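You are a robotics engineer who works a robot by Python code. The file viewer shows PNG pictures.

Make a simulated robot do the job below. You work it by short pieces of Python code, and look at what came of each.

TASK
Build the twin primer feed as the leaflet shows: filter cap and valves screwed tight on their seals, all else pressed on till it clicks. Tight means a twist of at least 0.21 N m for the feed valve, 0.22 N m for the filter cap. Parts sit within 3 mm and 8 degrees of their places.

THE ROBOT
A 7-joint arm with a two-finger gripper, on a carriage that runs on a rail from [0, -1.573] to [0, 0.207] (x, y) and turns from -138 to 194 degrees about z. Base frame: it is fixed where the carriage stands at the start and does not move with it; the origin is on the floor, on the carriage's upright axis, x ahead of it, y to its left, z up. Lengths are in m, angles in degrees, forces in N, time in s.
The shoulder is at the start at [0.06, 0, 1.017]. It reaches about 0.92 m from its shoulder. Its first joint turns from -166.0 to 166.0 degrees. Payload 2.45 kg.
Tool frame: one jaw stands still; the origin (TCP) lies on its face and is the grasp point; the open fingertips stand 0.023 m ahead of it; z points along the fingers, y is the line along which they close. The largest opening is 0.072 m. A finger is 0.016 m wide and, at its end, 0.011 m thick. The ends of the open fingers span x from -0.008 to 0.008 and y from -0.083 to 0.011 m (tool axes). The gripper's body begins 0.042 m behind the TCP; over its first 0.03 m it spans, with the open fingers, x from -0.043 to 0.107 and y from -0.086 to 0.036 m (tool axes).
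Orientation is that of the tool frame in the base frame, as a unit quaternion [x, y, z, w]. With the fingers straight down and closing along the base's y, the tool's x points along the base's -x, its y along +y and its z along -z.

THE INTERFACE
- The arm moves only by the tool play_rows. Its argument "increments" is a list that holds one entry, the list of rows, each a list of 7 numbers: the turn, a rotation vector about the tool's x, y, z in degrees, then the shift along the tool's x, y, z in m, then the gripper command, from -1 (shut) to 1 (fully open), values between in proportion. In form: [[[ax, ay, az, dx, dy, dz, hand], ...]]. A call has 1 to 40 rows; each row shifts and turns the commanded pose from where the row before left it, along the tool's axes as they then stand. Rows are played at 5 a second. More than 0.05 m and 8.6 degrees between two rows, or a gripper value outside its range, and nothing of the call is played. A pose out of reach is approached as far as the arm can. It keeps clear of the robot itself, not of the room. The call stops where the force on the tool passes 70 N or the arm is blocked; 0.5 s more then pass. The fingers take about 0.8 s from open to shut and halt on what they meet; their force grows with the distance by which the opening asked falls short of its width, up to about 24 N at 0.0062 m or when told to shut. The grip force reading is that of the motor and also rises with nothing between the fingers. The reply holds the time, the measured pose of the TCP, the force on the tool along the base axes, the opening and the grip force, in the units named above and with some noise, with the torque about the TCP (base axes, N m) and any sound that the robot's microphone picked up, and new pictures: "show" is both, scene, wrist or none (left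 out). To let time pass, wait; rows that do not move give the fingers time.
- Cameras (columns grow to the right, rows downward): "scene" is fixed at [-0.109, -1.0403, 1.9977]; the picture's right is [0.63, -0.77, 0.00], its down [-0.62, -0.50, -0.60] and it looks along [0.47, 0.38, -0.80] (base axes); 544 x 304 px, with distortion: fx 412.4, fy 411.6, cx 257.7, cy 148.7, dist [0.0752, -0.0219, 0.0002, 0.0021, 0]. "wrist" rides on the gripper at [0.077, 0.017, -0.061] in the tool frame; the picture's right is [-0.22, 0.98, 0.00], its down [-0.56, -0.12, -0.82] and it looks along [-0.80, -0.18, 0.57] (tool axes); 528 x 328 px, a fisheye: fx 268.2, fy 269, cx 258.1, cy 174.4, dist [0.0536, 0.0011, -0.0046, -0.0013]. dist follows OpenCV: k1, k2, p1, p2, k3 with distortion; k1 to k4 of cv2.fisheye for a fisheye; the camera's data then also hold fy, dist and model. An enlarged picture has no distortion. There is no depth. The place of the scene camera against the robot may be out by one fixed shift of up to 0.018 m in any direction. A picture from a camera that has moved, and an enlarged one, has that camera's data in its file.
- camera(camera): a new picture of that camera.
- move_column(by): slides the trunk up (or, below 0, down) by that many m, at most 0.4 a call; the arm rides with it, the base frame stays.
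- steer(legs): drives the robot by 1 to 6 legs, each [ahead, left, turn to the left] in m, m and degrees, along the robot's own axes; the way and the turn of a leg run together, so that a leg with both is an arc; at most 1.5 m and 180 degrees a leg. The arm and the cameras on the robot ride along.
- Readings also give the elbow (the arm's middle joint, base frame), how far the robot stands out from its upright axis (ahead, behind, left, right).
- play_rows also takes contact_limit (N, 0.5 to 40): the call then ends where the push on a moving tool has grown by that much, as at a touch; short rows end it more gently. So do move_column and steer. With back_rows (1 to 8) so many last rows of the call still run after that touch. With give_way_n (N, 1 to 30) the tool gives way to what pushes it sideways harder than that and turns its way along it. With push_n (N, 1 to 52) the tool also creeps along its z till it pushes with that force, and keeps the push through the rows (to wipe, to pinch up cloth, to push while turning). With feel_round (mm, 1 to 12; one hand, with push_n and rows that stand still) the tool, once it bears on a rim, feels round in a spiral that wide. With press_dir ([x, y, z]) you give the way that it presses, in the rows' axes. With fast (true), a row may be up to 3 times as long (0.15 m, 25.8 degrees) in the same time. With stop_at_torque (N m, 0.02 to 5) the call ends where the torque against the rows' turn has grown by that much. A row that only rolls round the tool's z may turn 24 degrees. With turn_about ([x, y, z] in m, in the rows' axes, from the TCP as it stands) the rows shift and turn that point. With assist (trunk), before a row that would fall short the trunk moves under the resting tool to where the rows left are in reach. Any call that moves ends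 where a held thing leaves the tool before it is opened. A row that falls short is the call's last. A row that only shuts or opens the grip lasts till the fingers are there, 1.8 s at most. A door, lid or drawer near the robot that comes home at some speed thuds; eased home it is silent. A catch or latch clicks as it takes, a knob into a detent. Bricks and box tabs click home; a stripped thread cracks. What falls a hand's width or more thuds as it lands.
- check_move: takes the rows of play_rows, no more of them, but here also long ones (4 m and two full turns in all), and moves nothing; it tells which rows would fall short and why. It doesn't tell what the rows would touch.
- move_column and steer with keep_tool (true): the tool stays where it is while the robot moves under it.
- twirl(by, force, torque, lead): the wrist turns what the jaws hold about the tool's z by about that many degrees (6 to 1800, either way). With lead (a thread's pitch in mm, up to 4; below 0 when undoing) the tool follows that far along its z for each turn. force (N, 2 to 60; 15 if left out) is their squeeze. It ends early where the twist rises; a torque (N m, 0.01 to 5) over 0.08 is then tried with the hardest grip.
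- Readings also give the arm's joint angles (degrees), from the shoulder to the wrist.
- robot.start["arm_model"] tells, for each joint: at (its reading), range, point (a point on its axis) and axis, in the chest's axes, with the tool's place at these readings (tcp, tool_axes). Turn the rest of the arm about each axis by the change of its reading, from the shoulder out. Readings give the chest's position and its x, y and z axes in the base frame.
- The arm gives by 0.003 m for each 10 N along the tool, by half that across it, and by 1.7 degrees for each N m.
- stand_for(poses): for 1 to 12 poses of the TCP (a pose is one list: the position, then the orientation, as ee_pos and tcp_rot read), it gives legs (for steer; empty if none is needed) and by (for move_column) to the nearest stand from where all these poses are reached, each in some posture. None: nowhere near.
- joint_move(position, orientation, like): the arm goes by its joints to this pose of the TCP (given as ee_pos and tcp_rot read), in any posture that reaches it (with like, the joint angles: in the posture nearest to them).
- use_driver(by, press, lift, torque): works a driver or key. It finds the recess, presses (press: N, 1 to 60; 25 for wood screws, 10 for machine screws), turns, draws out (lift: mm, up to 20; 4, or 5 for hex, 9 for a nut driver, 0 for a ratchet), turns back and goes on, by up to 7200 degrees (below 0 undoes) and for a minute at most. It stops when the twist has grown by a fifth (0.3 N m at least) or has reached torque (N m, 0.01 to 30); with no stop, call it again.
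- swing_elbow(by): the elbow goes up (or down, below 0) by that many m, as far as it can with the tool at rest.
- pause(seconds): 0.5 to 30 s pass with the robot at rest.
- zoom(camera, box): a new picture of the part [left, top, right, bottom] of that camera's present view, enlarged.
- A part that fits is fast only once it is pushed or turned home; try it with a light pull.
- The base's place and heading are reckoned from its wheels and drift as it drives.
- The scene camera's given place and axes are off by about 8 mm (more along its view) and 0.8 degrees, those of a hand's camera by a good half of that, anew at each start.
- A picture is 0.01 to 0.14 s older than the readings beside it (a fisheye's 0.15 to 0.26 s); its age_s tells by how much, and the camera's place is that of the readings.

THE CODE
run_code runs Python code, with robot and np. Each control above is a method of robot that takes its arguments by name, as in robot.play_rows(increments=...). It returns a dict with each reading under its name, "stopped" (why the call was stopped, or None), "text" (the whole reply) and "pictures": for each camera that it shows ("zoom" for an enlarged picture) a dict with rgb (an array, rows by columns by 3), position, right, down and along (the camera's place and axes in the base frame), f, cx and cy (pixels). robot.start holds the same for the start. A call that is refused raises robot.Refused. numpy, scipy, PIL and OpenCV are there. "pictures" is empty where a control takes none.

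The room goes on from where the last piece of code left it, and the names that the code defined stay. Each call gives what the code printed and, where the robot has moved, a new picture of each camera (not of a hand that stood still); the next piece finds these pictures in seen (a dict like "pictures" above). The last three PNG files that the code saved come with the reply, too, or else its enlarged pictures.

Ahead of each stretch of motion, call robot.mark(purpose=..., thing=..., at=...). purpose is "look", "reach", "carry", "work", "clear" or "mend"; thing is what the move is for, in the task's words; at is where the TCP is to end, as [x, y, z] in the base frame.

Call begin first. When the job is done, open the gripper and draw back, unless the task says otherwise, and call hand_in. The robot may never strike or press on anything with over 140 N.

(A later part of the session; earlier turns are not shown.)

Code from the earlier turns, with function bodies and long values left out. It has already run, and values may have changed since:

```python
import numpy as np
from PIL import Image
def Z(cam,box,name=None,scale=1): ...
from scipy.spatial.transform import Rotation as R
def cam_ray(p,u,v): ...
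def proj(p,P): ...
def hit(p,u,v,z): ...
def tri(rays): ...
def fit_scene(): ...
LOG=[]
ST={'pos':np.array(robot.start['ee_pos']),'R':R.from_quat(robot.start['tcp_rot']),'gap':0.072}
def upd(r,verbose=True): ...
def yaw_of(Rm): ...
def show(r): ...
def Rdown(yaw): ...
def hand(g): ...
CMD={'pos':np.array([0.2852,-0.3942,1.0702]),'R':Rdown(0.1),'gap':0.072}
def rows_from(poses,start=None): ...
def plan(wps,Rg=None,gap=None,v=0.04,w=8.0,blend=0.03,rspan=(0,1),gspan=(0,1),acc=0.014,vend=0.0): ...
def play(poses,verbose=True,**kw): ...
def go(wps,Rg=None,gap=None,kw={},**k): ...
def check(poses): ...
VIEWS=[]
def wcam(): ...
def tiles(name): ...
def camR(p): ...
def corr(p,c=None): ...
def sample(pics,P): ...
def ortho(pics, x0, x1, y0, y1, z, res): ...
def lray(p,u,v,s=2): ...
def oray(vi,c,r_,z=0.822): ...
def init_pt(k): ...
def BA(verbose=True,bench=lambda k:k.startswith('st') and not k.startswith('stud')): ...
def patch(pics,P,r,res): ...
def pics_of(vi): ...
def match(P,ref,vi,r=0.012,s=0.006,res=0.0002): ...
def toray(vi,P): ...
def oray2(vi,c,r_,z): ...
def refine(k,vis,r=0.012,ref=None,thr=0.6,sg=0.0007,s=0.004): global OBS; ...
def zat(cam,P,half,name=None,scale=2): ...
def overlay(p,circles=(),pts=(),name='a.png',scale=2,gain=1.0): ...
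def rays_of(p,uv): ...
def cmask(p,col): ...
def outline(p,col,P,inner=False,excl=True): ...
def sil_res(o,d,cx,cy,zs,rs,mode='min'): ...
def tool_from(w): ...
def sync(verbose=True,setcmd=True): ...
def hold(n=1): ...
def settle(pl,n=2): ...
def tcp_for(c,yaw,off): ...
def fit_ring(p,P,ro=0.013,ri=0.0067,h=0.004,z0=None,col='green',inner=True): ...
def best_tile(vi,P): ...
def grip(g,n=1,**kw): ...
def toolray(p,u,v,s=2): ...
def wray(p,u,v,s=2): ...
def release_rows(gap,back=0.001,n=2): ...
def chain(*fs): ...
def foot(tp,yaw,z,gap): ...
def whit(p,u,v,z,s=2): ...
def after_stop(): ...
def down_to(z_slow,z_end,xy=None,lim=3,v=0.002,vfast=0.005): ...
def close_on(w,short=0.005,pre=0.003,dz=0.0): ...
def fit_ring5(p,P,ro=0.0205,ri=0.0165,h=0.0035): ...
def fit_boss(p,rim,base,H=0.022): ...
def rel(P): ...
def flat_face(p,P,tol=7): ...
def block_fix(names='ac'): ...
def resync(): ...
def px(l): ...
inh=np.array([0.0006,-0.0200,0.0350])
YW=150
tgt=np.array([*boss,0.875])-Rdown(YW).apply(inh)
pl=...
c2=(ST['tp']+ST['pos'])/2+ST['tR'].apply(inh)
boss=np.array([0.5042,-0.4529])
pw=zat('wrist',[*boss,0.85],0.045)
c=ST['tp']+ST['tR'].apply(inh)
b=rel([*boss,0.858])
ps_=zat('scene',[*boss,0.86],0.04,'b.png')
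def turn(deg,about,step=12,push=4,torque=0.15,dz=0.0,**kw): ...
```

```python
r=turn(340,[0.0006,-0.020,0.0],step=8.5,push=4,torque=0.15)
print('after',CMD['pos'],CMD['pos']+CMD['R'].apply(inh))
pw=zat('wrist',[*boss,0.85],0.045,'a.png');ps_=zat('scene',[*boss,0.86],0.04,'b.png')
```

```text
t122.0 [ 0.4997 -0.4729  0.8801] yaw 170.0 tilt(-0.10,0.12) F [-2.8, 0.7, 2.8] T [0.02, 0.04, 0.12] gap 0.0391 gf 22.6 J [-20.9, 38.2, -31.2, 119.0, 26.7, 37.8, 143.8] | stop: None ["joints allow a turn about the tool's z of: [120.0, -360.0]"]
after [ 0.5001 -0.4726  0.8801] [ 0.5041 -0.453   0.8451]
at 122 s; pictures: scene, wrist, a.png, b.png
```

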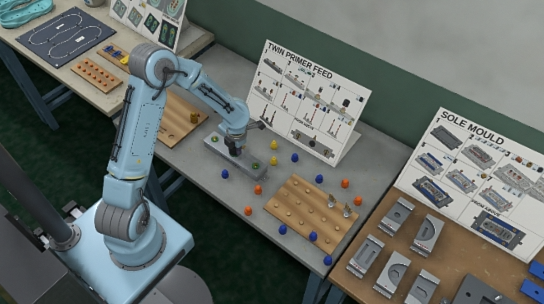

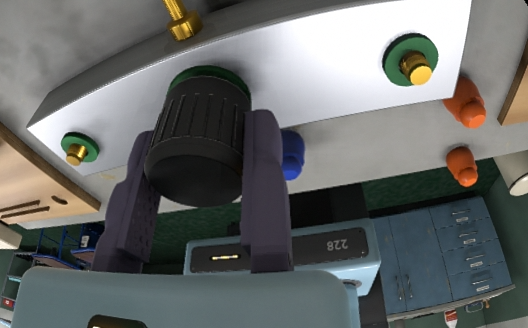

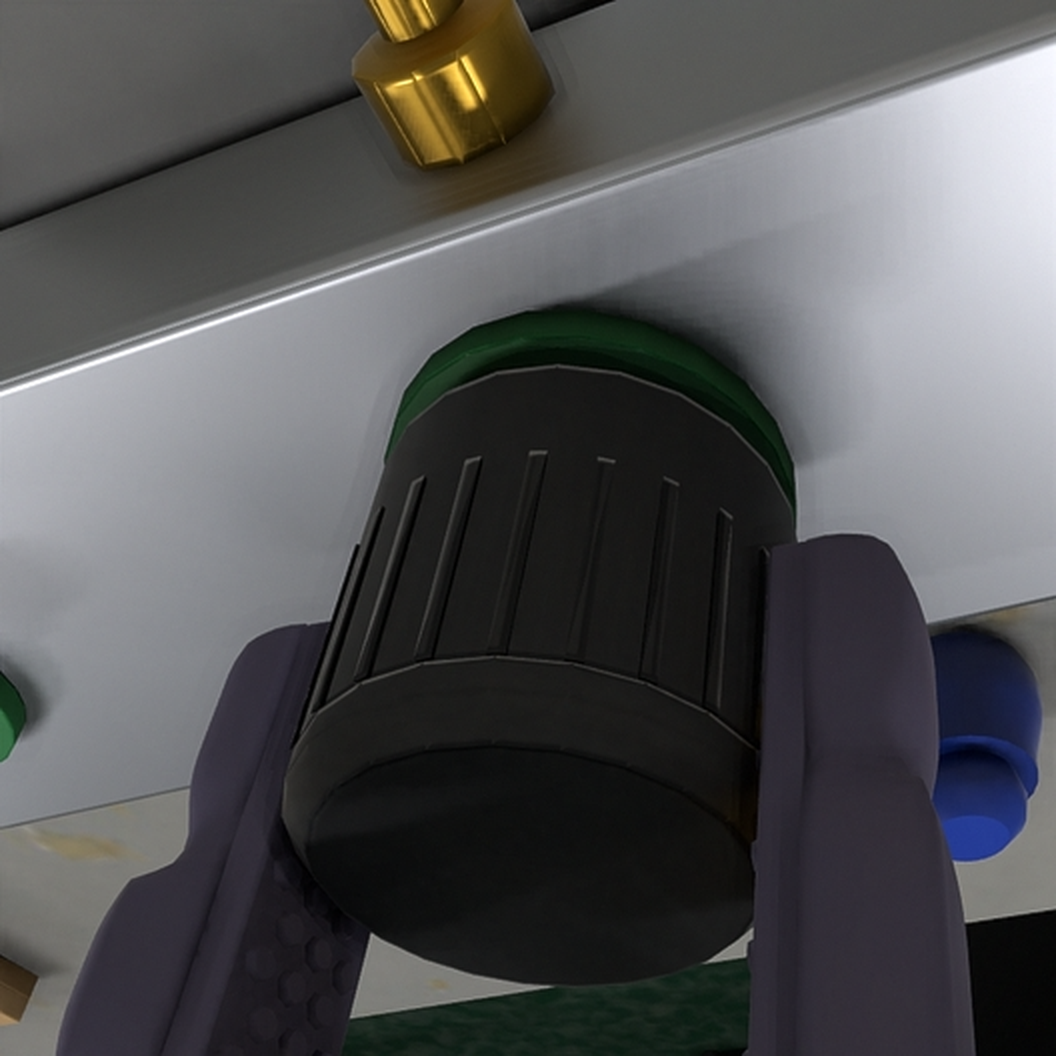

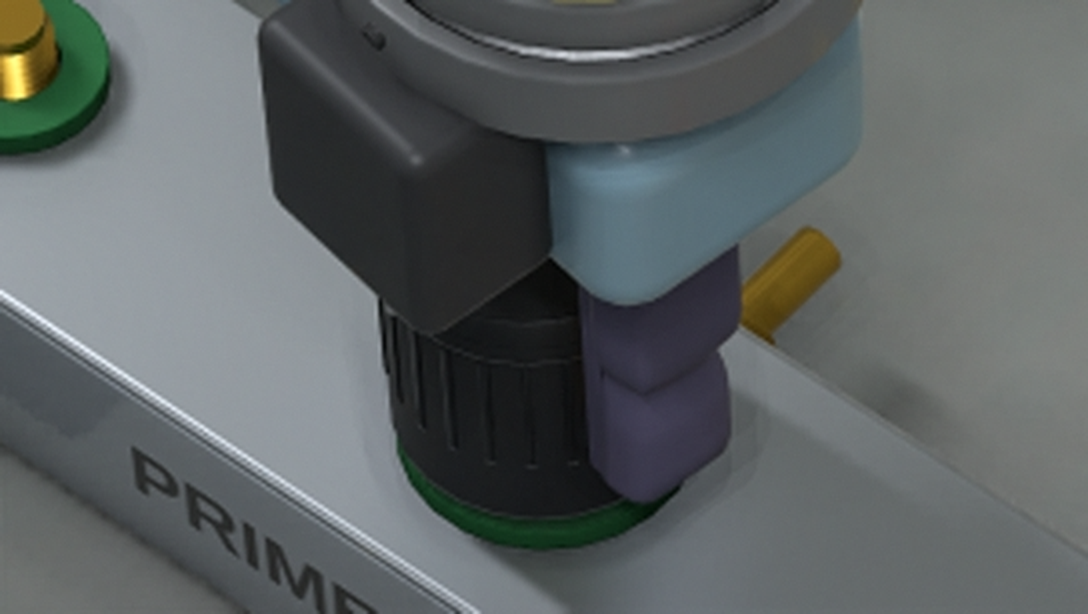

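```python
sync(setcmd=False);dd=block_fix();print('tool',ST['tp']+dd,'cap',ST['tp']+dd+ST['tR'].apply(inh))
pw=zat('wrist',rel([0.522,-0.456,0.842]),0.012)
c=ST['tp']+ST['tR'].apply(inh);b=np.array([*boss,0.836])-dd
overlay(pw,[(*c,0.0206),(*b,0.0205),(*b[:2],b[2]+0.0035,0.0205)],name='a.png',gain=1.8)
ps_=zat('scene',[*boss,0.84],0.02);overlay(ps_,[(*boss,0.836,0.0205),(*boss,0.8395,0.0205),(*boss,0.845,0.0206)],name='b.png',gain=1.8)
r=robot.pause(seconds=1);upd(r)
```

```text
tool [ 0.5006 -0.4724  0.8801] minus cmd mm [ 0.44  0.26 -0.01] rot err [0.03 0.06 0.02] yaw 170.07
A [ 0.5029 -0.3572  0.849 ] 0.008060433066211773 0.0016501755789236124
B [ 0.503  -0.5447  0.849 ] 0.005118004690391552 0.0009558739329998973
true camera minus given [ 2.12 -2.74  1.16] [np.float64(6.185263177472528e-05), np.float64(6.185263177452377e-05)]
tool [ 0.5027 -0.4751  0.8812] cap [ 0.5066 -0.4554  0.8463]
t123.0 [ 0.4997 -0.4729  0.8801] yaw 169.9 tilt(-0.10,0.12) F [-3.1, 1.0, 2.3] T [0.03, 0.07, 0.08] gap 0.0391 gf 23.3 J [-20.9, 38.2, -31.2, 119.1, 26.7, 37.8, 143.9] | stop: None ['mean force: [-3.07, 0.61, 3.16]']
at 123 s; pictures: scene, wrist, a.png, b.png
```

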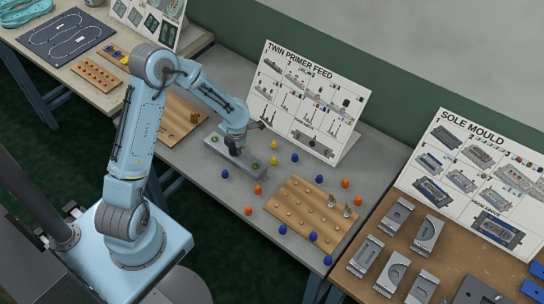

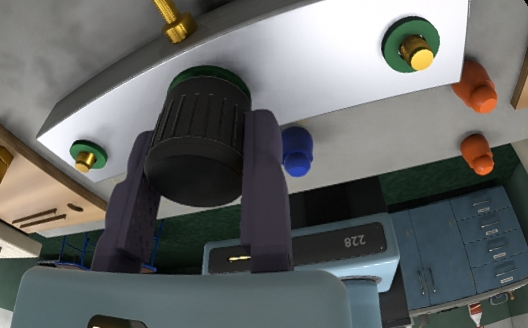

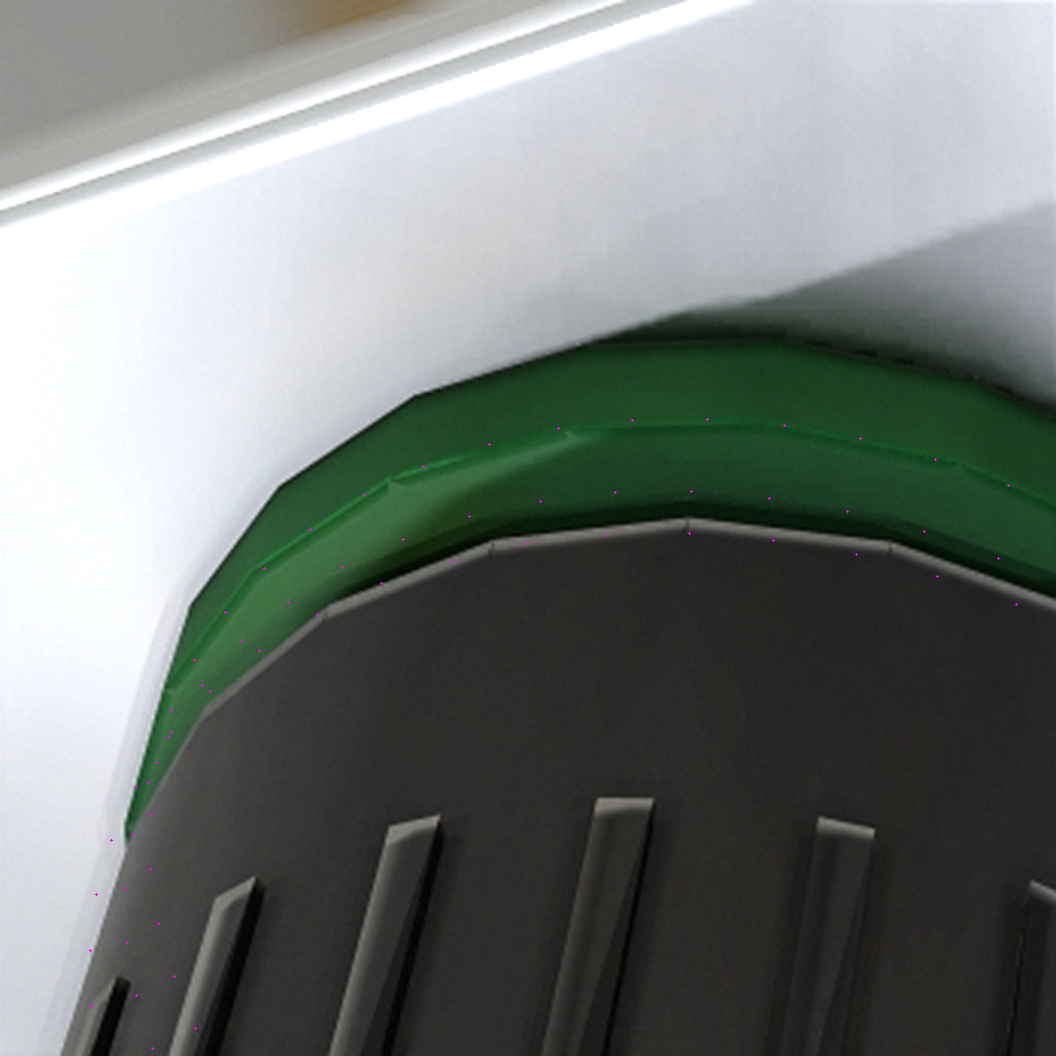

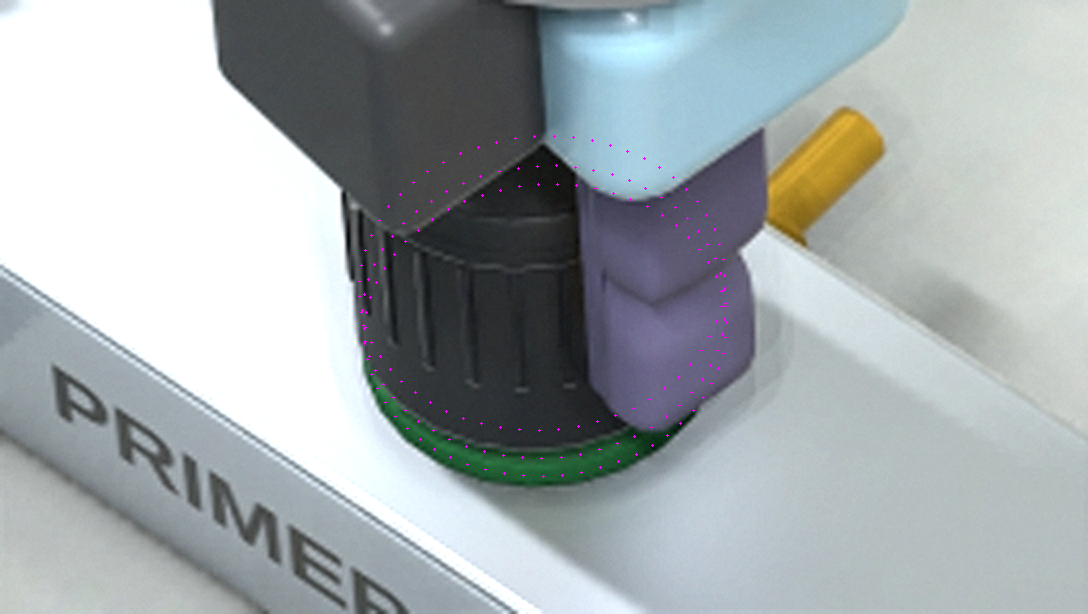

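```python
r=robot.twirl(by=1080,force=16,torque=0.30,lead=2);print(r['text']);upd(r,False);resync()
r=robot.pause(seconds=0.5);upd(r);sync(setcmd=False)
ps_=zat('scene',[*boss,0.84],0.02);overlay(ps_,[(*boss,0.836,0.0205),(*boss,0.8395,0.0205)],name='b.png',gain=1.5)
pw=zat('wrist',[*boss,0.85],0.045,'a.png')
```

```text
time_s: 165.3
ee_pos: [0.4947, -0.4302, 0.877]
tcp_rot: [-0.522, 0.853, 0.002, 0.005]
wrist_force: [0.1, 0.6, 0.0]
mean force: [0.88, -0.63, 0.05]
torque: [-0.02, -0.03, 0.0]
finger_gap: 0.0348
grasp_force: 24.0
joint angles: [-50.3, 103.1, -108.1, 120.3, 33.7, 147.2, 170.4]
elbow: [0.3444, -0.1662, 0.9376]
trunk travel left (down, up): [-0.502, 0.088]
robot x, y, heading: [-0.003, -0.4519, 0.0]
stands out: [0.574, 0.228, 0.87, 1.331]
chest position: [0.0006, -0.4527, 1.0191]
chest axes: [[1.0, 0.0023, 0.0], [-0.0023, 1.0, 0.0], [0.0, 0.0, 1.0]]
fingers rolled: 130.0
strokes: 5
stopped: the arm has no room for the strokes
t165.8 [ 0.4947 -0.4302  0.877 ] yaw 62.9 tilt(0.37,0.49) F [0.2, -0.4, 0.6] T [-0.02, -0.04, 0.0] gap 0.0348 gf 23.7 J [-50.3, 103.1, -108.1, 120.3, 33.7, 147.2, 170.4] | stop: None ['mean force: [0.33, -0.16, -0.08]']
tool [ 0.4949 -0.4302  0.878 ] minus cmd mm [0.11 0.02 0.49] rot err [-0.03 -0.05  0.04] yaw 63.01
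at 166 s; pictures: scene, wrist, b.png, a.png
```

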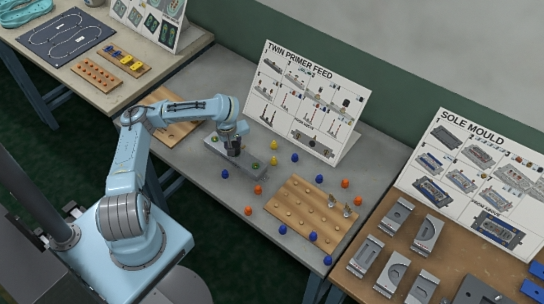

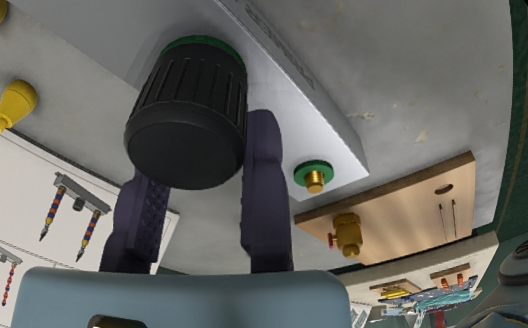

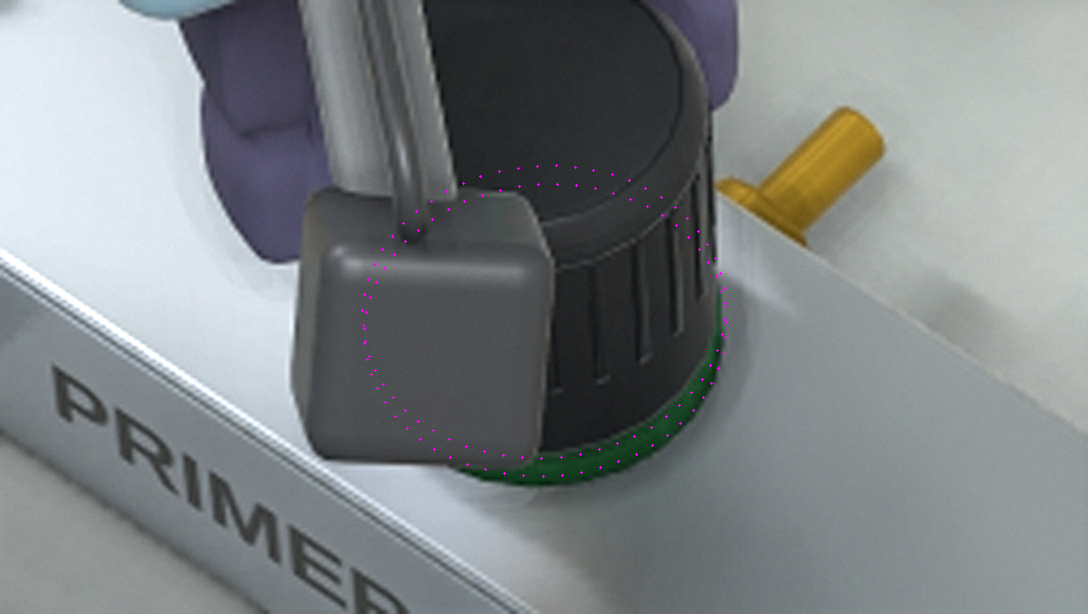

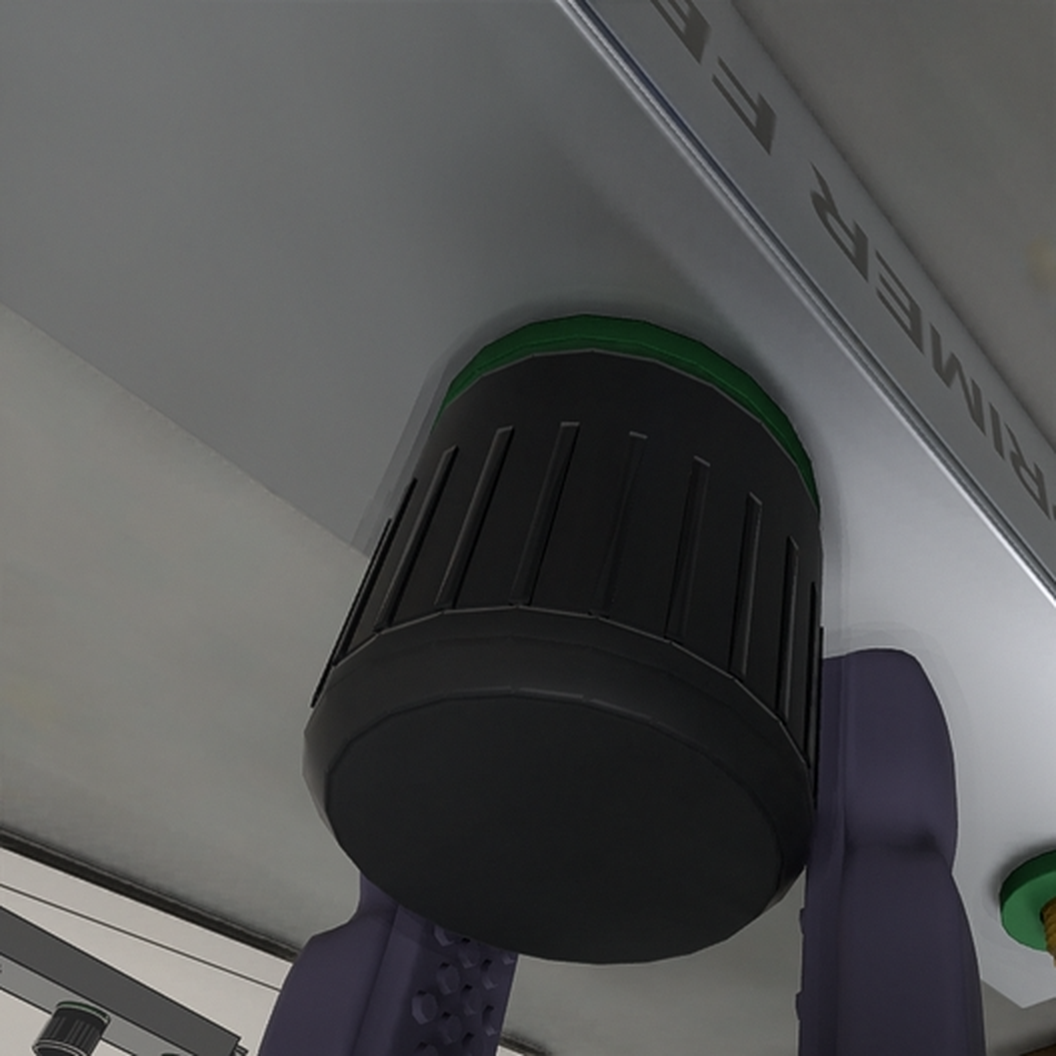

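```python
Z('scene',[150,85,270,175],'a.png',2)
print(ST['tR'].inv().apply(np.r_[boss,0.877]-CMD['pos']))
CMD['gap']=0.032
c0=np.r_[boss,CMD['pos'][2]+0.001]
def orbit(c,yaw0,yaw1,off,gap,step=8.5,z1=None):
    n=int(np.ceil(abs(yaw1-yaw0)/step));z1=c[2] if z1 is None else z1
    return [(tcp_for([c[0],c[1],c[2]+(z1-c[2])*(i+1)/n],yaw0+(yaw1-yaw0)*(i+1)/n,off),Rdown(yaw0+(yaw1-yaw0)*(i+1)/n),gap) for i in range(n)]
p1=CMD['pos']+CMD['R'].apply([0,0.007,0])
pl=[(CMD['pos'].copy(),CMD['R'],0.056),(p1,CMD['R'],0.056),((p1+tcp_for(c0,63,0.028))/2,Rdown(63),0.056),(tcp_for(c0,63,0.028),Rdown(63),0.056)]+orbit(c0,63,63+150,0.028,0.056)
print(len(pl),check(pl))
```

```text
[ 0.016  -0.0187  0.0004]
22 every row is in reach
at 166 s; pictures: scene, wrist, a.png
```

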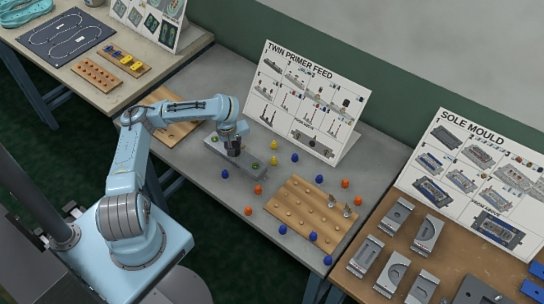

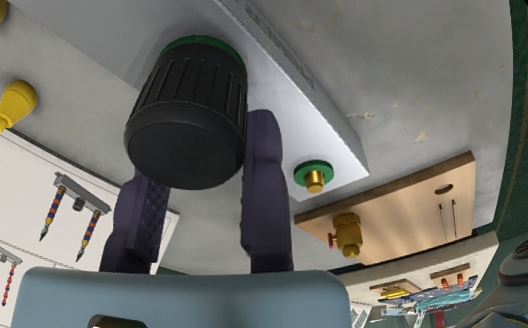

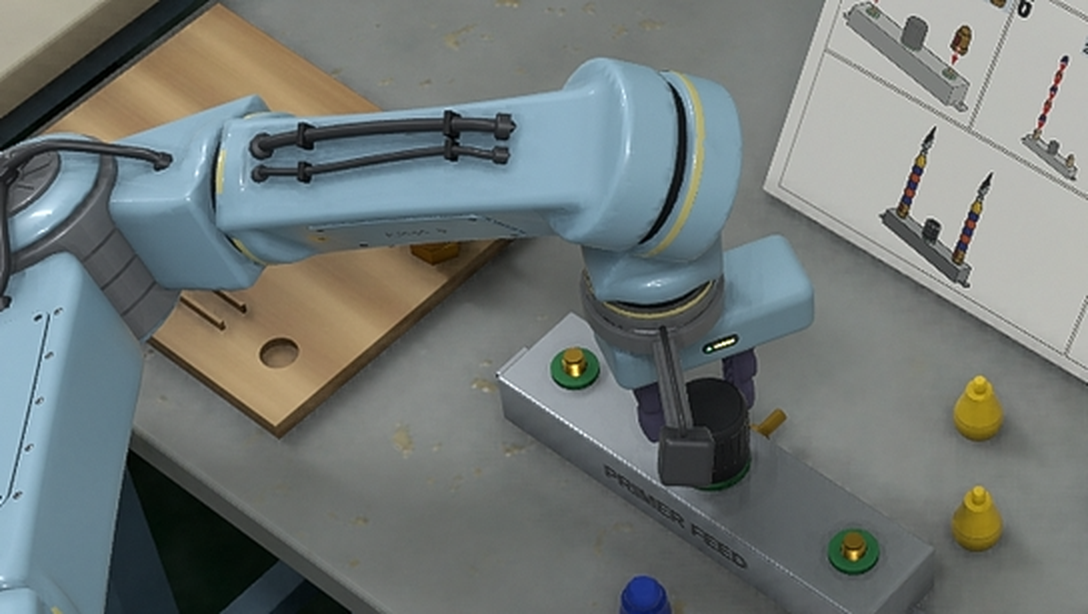

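```python
robot.mark(purpose='mend',thing='filter cap',at=tcp_for(c0,190,0.028).tolist())
pl=[(CMD['pos'].copy(),CMD['R'],0.056),(p1,CMD['R'],0.056),((p1+tcp_for(c0,63,0.028))/2,Rdown(63),0.056),(tcp_for(c0,63,0.028),Rdown(63),0.056)]+orbit(c0,63,190,0.028,0.056)
r=play(pl);print(r['elbow'])
r=robot.swing_elbow(by=0.4);upd(r);print(r['elbow'])
```

```text
t170.4 [ 0.5091 -0.4812  0.8783] yaw -169.6 tilt(-0.11,-0.01) F [-0.7, 0.2, -0.7] T [-0.04, 0.03, 0.03] gap 0.0559 gf 0.0 J [-46.3, 82.0, -89.5, 117.2, 50.5, 103.9, 66.5] | stop: None ["joints allow a turn about the tool's z of: [140.0, -360.0]"]
[0.3669, -0.188, 1.0797]
t173.3 [ 0.5084 -0.4801  0.88  ] yaw -169.8 tilt(-0.10,-0.12) F [-0.6, -0.4, 0.3] T [0.01, 0.04, 0.0] gap 0.0559 gf 0.0 J [-15.0, 37.4, -24.7, 117.2, 19.8, 36.4, 130.0] | stop: None ['out of reach, approached as far as the arm can: row 1']
[0.33, -0.3978, 1.3215]
at 173 s; pictures: scene, wrist
```

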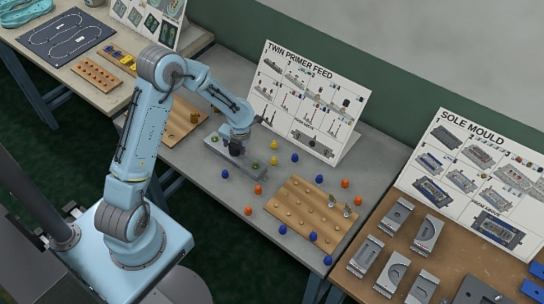

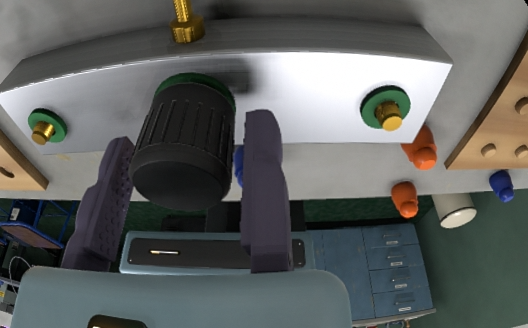

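```python
robot.mark(purpose='work',thing='filter cap',at=[*boss,0.875])
c0=np.r_[boss,0.8795]
pl=orbit(c0,190,490,0.028,0.056)
for yw,off,g in ((498,0.026,0.052),(505,0.0235,0.047),(510,0.0212,0.044),(510,0.0203,0.043)): pl.append((tcp_for(c0,yw,off),Rdown(yw),g))
r=play(pl)
r=play([(CMD['pos'].copy(),CMD['R'],0.032)]*3);sync(setcmd=False)
z_before=(ST['tp'][2]+ST['pos'][2])/2
r=turn(340,[0.0,-0.020,0.0],step=8.5,push=3,torque=0.16)
r=robot.pause(seconds=0.5);upd(r)
print('after',CMD['pos'],CMD['pos']+CMD['R'].apply([0,-0.02,0]),z_before)
pw=zat('wrist',[*boss,0.85],0.045,'a.png');ps_=zat('scene',[*boss,0.84],0.02);overlay(ps_,[(*boss,0.836,0.0205),(*boss,0.8395,0.0205)],name='b.png',gain=1.5)
```

```text
t182.1 [ 0.494  -0.4709  0.8789] yaw 150.1 tilt(-0.22,0.06) F [-1.3, -1.9, -0.3] T [-0.02, 0.01, -0.01] gap 0.0428 gf 0.1 J [38.4, 44.2, 48.7, 120.3, -65.8, 47.3, -115.7] | stop: None ["joints allow a turn about the tool's z of: [360.0, -60.0]"]
t183.3 [ 0.4942 -0.4705  0.8789] yaw 150.0 tilt(-0.22,0.06) F [-0.4, -1.3, -0.2] T [-0.02, -0.03, 0.0] gap 0.0395 gf 23.9 J [38.4, 44.2, 48.7, 120.3, -65.8, 47.3, -115.6] | stop: None ['mean force: [-1.59, -0.91, -0.07]', "joints allow a turn about the tool's z of: [360.0, -60.0]"]
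tool [ 0.4936 -0.4712  0.8783] minus cmd mm [-0.48 -0.75 -1.2 ] rot err [ 0.12 -0.01 -0.16] yaw 149.84
t192.1 [ 0.5003 -0.4724  0.8774] yaw 169.8 tilt(0.01,0.11) F [1.0, 0.0, 2.6] T [0.06, 0.05, 0.0] gap 0.0395 gf 23.5 J [-23.7, 39.6, -35.4, 119.0, 31.2, 39.7, 138.9] | stop: None ["joints allow a turn about the tool's z of: [120.0, -360.0]"]
t192.6 [ 0.5003 -0.4724  0.8774] yaw 169.7 tilt(0.02,0.23) F [-0.3, 1.2, 2.1] T [0.01, -0.01, 0.0] gap 0.0395 gf 23.7 J [-23.7, 39.6, -35.4, 119.0, 31.3, 39.7, 139.0] | stop: None ['mean force: [-0.14, 0.35, 3.09]']
after [ 0.5003 -0.4727  0.878 ] [ 0.5039 -0.4531  0.8781] 0.8786024729011075
at 193 s; pictures: scene, wrist, a.png, b.png
```

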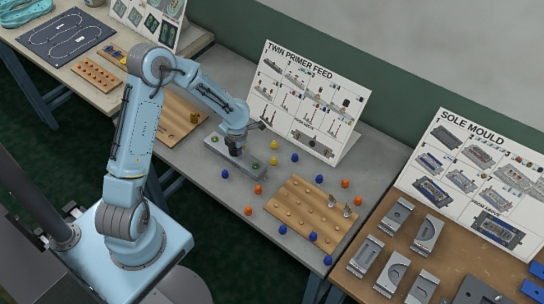

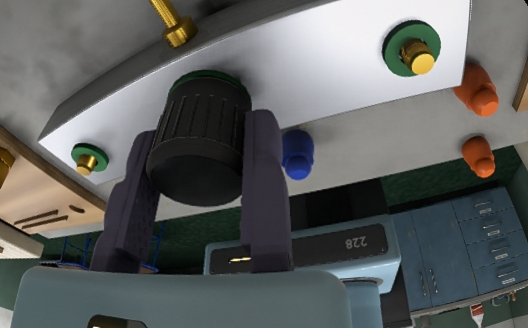

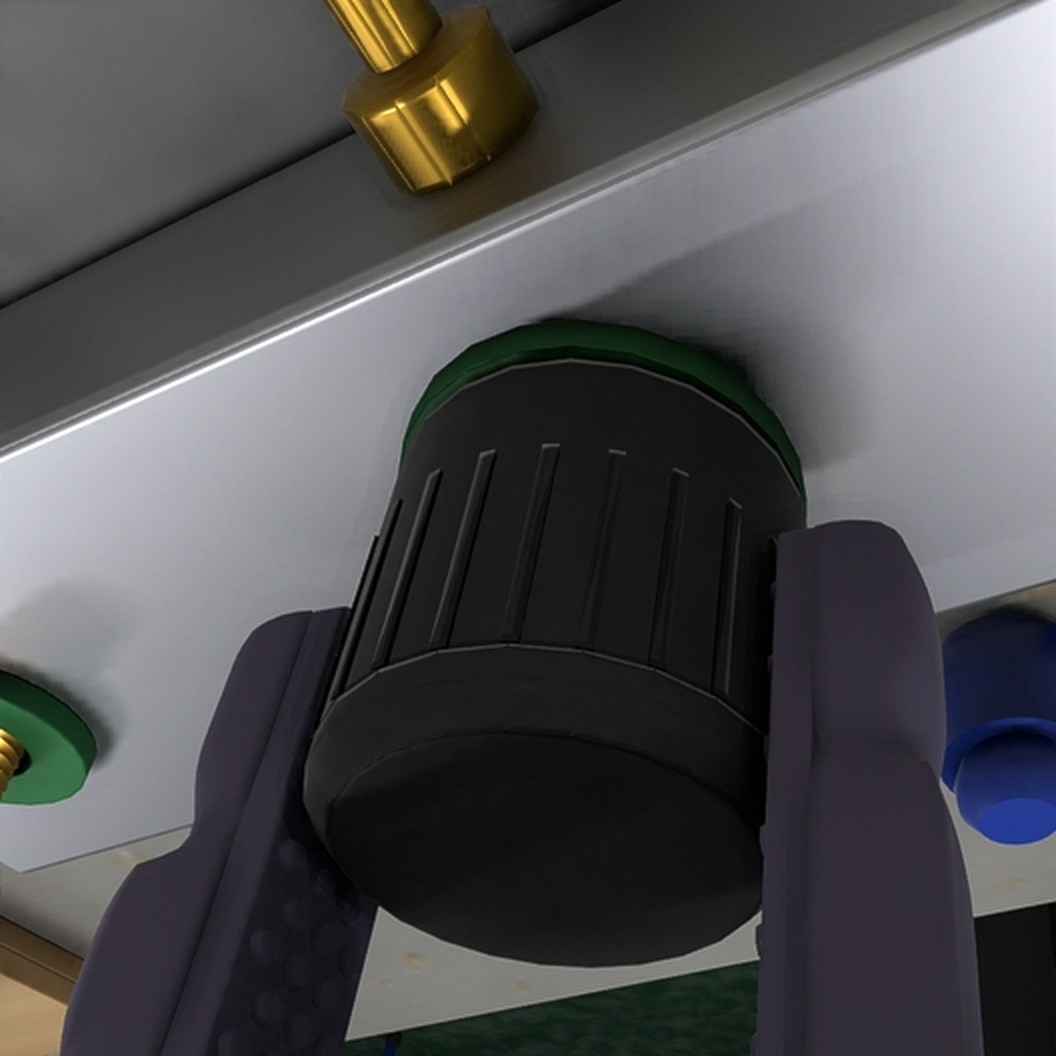

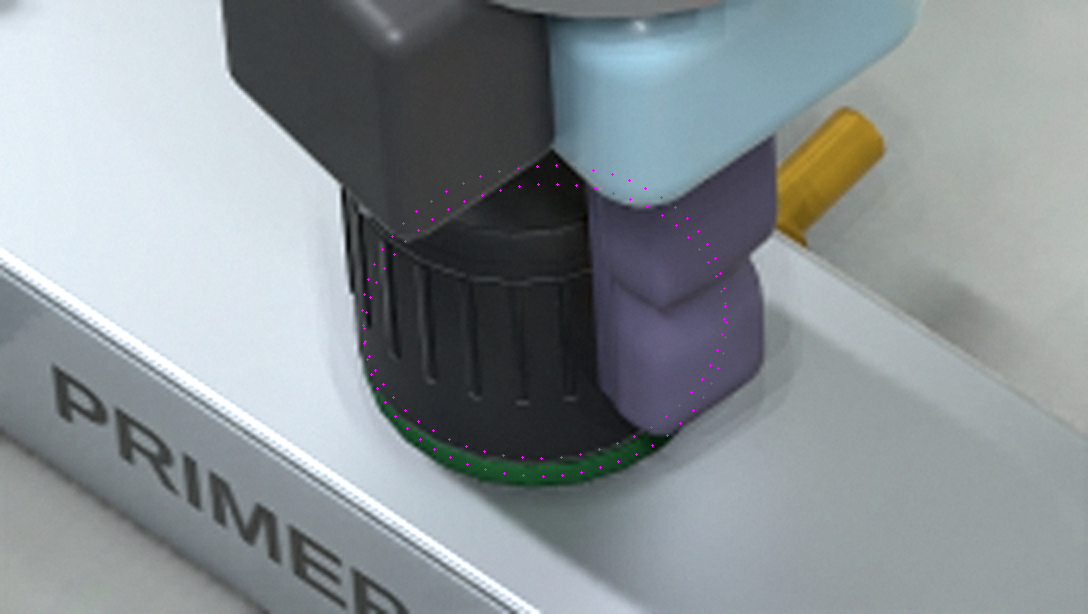

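```python
def regrip(c,yaw0,yaw1,rad,clear=0.006,hard=0.009):
    """open, wind the wrist back round the part's axis, close again"""
    g=2*(rad+clear);off=rad+clear
    pl=[(CMD['pos'].copy(),CMD['R'],g),(tcp_for(c,yaw0+4,rad+clear*0.6),Rdown(yaw0+4),g)]
    pl+=orbit(c,yaw0+4,yaw1-20,off,g)
    for dy,f,gg in ((-12,0.75,1.5),(-5,0.4,0.9),(0,0.15,0.55),(0,0,0.4)): pl.append((tcp_for(c,yaw1+dy,rad+clear*f),Rdown(yaw1+dy),2*rad+clear*gg))
    r=play(pl,verbose=False)
    return play([(CMD['pos'].copy(),CMD['R'],2*rad-hard)]*2)
def axis_torque(r,about):
    Rm=R.from_quat(r['tcp_rot']);l=Rm.apply(about);F=np.array(r.get('mean force',r['wrist_force']))
    return r['torque'][2]-(l[0]*F[1]-l[1]*F[0])
c0=np.r_[boss,0.8785]
r=regrip(c0,170,510,0.0203)
r=turn(340,[0.0,-0.020,0.0],step=8.5,push=3,torque=0.16)
r=robot.pause(seconds=0.5);upd(r);print('axis torque',axis_torque(r,[0,-0.02,0]))
ps_=zat('scene',[*boss,0.84],0.02);overlay(ps_,[(*boss,0.836,0.0205),(*boss,0.8395,0.0205)],name='b.png',gain=1.5)
```

```text
t203.7 [ 0.4936 -0.4709  0.8781] yaw 150.5 tilt(0.19,-0.17) F [-1.9, -1.3, -0.2] T [-0.03, -0.01, 0.0] gap 0.0396 gf 19.0 J [35.7, 42.7, 44.8, 120.4, -62.8, 44.3, -117.0] | stop: None ['mean force: [-1.63, -1.96, -0.06]', "joints allow a turn about the tool's z of: [360.0, -60.0]"]
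t210.3 [ 0.5238 -0.4558  0.8759] yaw -98.9 tilt(-0.19,-0.31) F [-2.6, -1.1, 0.1] T [-0.03, -0.02, -0.12] gap 0.0399 gf 19.3 J [-10.7, 37.4, -14.9, 114.5, 8.5, 35.1, 73.5] | stop: stopped in row 31: the torque grew by the amount asked; the commanded pose is now the measured one ["joints allow a turn about the tool's z of: [210.0, -300.0]", 'stopped in row 31: the torque grew by the amount asked; the commanded pose is now the measured one']
t210.9 [ 0.5238 -0.4557  0.8759] yaw -98.9 tilt(-0.19,-0.31) F [-3.0, -1.1, 0.3] T [-0.02, -0.06, -0.08] gap 0.0398 gf 18.9 J [-10.7, 37.4, -14.8, 114.5, 8.5, 35.1, 73.5] | stop: None ['mean force: [-2.69, -1.08, 0.4]']
axis torque -0.10968247492775796
at 211 s; pictures: scene, wrist, b.png
```

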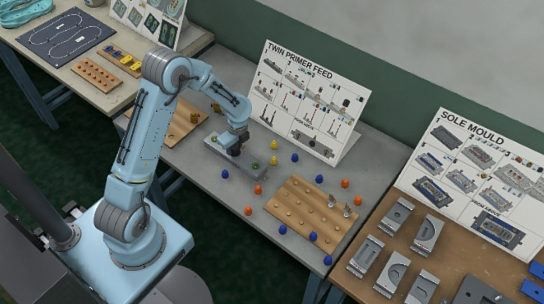

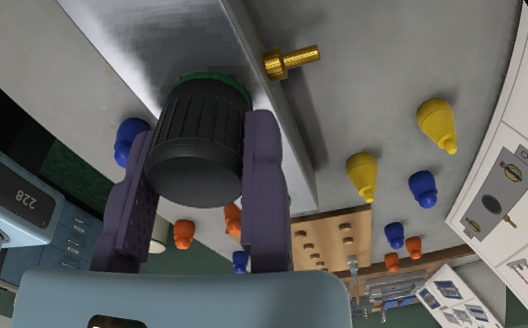

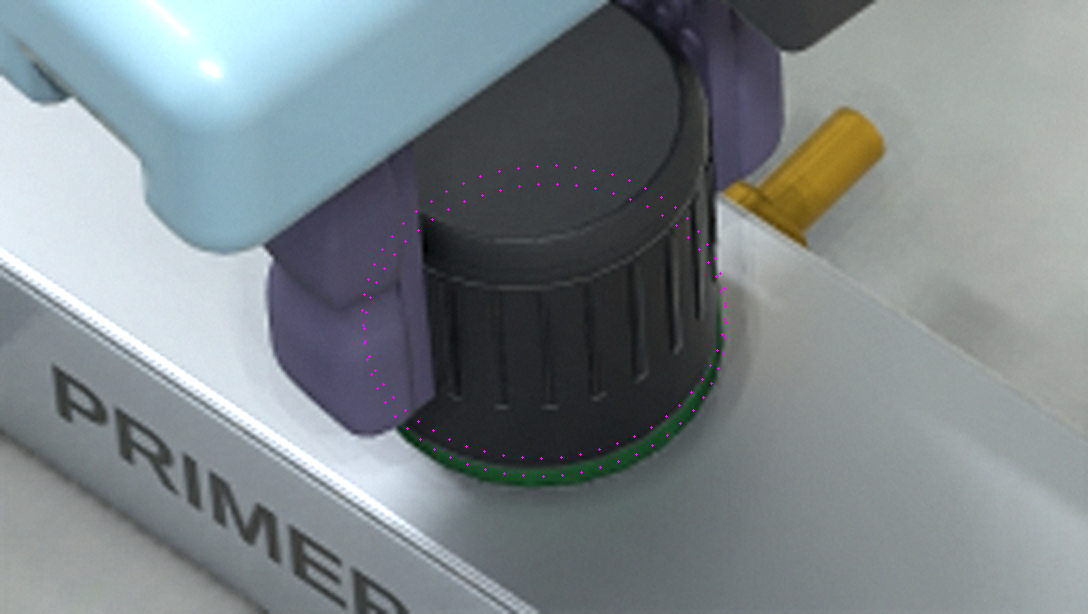

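```python
def tighten(about,goal,step=3.0,maxdeg=90):
    tot=0;CMD['gap']=0.0
    while tot<maxdeg:
        rows=[[0,0,step/2,0,0,0,-1]]*2+[[0,0,0,0,0,0,-1]]*2
        r=robot.play_rows(increments=[rows],turn_about=[float(a) for a in about]);upd(r,False);tot+=step
        T=axis_torque(r,about);print(tot,'yaw %.1f'%yaw_of(ST['R']),'T %.3f'%T,r['torque'],r.get('mean force'),r['finger_gap'],r['grasp_force'],r['stopped'],[l for l in r['text'].split('\n') if 'sound' in l or 'heard' in l or 'crack' in l or 'click' in l])
        if T>=goal or r['stopped']: break
    resync();return r
r=tighten([0,-0.020,0],0.28,step=4,maxdeg=24)
```

```text
4 yaw -102.0 T 0.250 [0.04, 0.09, 0.29] [-0.6, -1.9, 0.4] 0.0398 19.5 None []
8 yaw -105.7 T 0.298 [0.04, -0.03, 0.32] [-2.57, -0.4, 0.3] 0.0398 19.3 None []
at 213 s; pictures: scene, wrist
```

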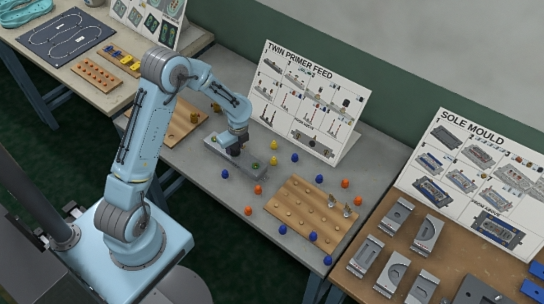

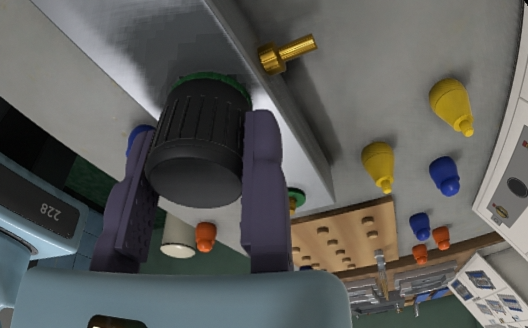

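```python
Ts=[]
for i in range(3):
    r=robot.pause(seconds=0.5);upd(r,False);Ts.append(axis_torque(r,[0,-0.02,0]))
print(Ts)
for i,vv in enumerate(VIEWS): print(i,vv['name'])
pv1=zat('scene',[0.5336,-0.2234,0.835],0.03,'a.png');pv2=zat('scene',[0.6362,-0.2453,0.823],0.03,'b.png')
def vcrop(vi,P,half=0.035,n=500):
    """a virtual pinhole view of stored tiles, upright, aimed at P"""
    c=corr(VIEWS[vi]['w']);o=c['position'];a=np.array(P)-o;D=np.linalg.norm(a);a/=D
    rt=np.cross(a,[0,0,1]);rt/=np.linalg.norm(rt);dn=np.cross(a,rt);g=np.linspace(-half,half,n);U,V=np.meshgrid(g,g)
    im=sample(pics_of(vi),np.array(P)+U.reshape(-1,1)*rt+V.reshape(-1,1)*dn).reshape(n,n,3).astype(np.uint8)
    return dict(rgb=im,position=o,right=rt,down=dn,along=a,f=(n-1)/(2*half)*D,cx=(n-1)/2,cy=(n-1)/2,fixed=True)
_corr=corr
def corr(p,c=None): return p if p.get('fixed') else _corr(p,c)
vs=[vcrop(7+1,[0.6362,-0.2453,0.823]),vcrop(9,[0.6362,-0.2453,0.823]),vcrop(9,[0.5336,-0.2234,0.835]),vcrop(2,[0.5336,-0.2234,0.835])]
Image.fromarray(np.vstack([np.hstack([vs[0]['rgb'],vs[1]['rgb']]),np.hstack([vs[2]['rgb'],vs[3]['rgb']])])).save('c.png')
```

```text
[np.float64(0.15419746663089143), np.float64(0.31475315433245965), np.float64(0.19557716602966535)]
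0 stand
1 hover_seal1
2 low_seal1
3 over_studA
4 over_seal2
5 over_studB
6 over_ring
7 over_boss
8 over_filter
9 over_cap
at 214 s; pictures: scene, wrist, a.png, b.png, c.png
```

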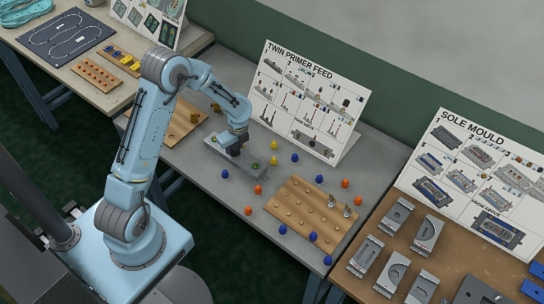

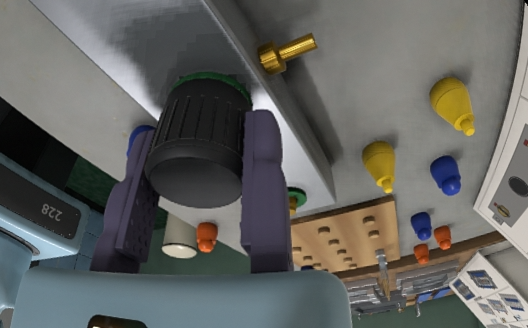

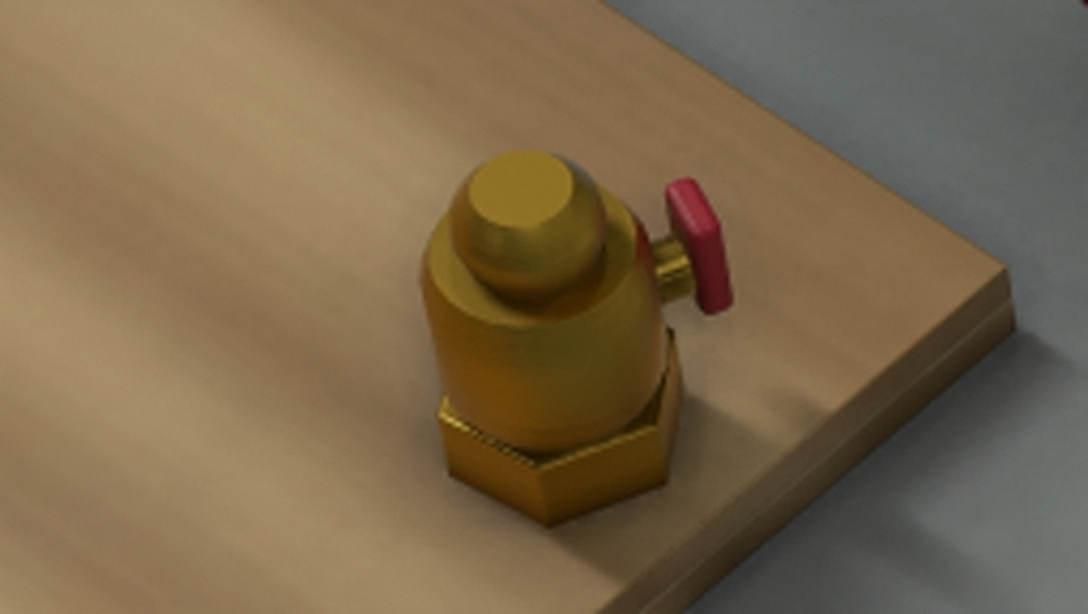

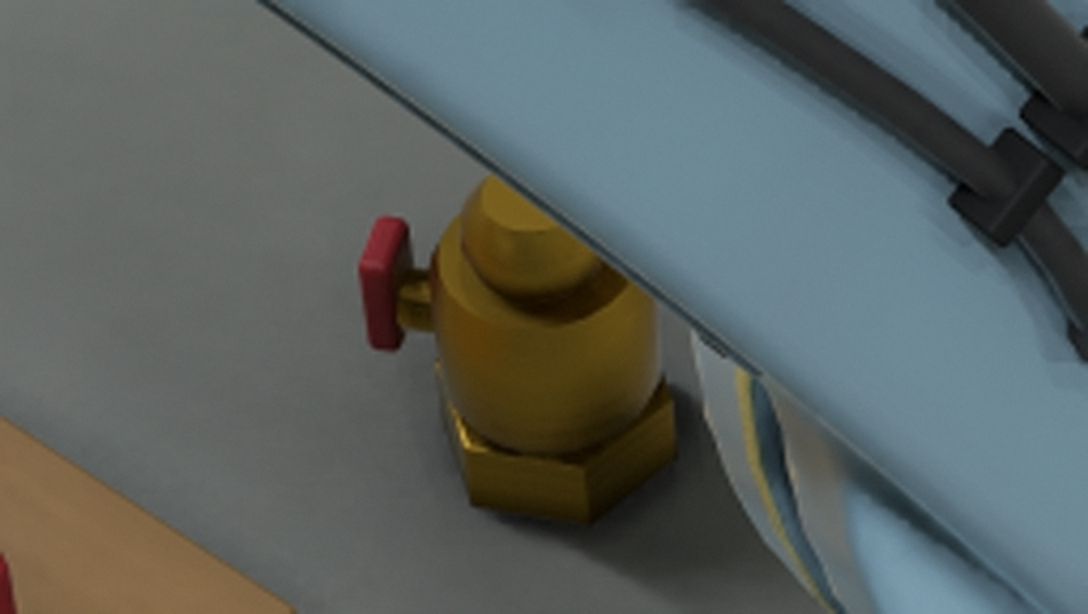

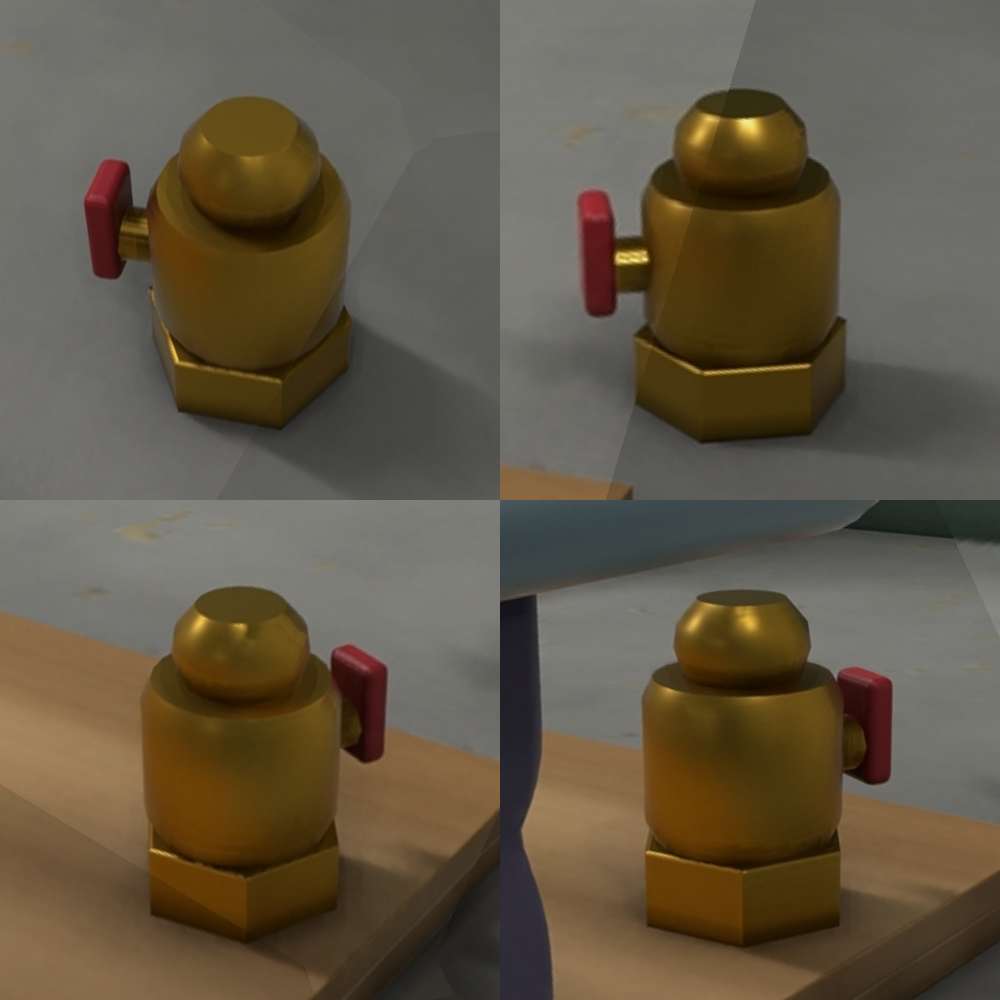

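```python
print([(l['torque'],l['wrist_force'],l.get('mean force')) for l in LOG[-3:]])
box=[140,60,270,190]
q0=Z('wrist',box);s0=zat('scene',[*boss,0.855],0.025)
r=tighten([0,-0.020,0],0.40,step=3,maxdeg=6)
Ts=[]
for i in range(3):
    r=robot.pause(seconds=0.5);upd(r,False);Ts.append(axis_torque(r,[0,-0.02,0]))
print(Ts)
q1=Z('wrist',box);s1=zat('scene',[*boss,0.855],0.025)
g=lambda p:np.clip(p['rgb']*2.0,0,255).astype(np.uint8)
Image.fromarray(np.hstack([g(q0),g(q1)])).save('a.png');Image.fromarray(np.vstack([g(s0),g(s1)])).resize((1088,1228)).save('b.png')
```

```text
[([0.17, 0.06, 0.17], [-0.2, 0.0, -0.4], [-0.57, -0.66, 0.46]), ([-0.03, 0.06, 0.32], [-1.4, 0.4, 1.4], [-0.22, -0.21, 0.31]), ([-0.1, -0.1, 0.2], [-1.1, -0.4, 1.7], [-0.14, -0.19, 0.49])]
3 yaw -108.7 T 0.390 [-0.08, -0.13, 0.41] [-2.22, -0.32, 0.39] 0.0398 23.7 None []
6 yaw -111.4 T 0.439 [-0.01, -0.03, 0.46] [-0.36, -0.99, -0.25] 0.0398 23.5 None []
[np.float64(0.36105805234567306), np.float64(0.29465793923883593), np.float64(0.1408624630364587)]
at 217 s; pictures: scene, wrist, a.png, b.png
```

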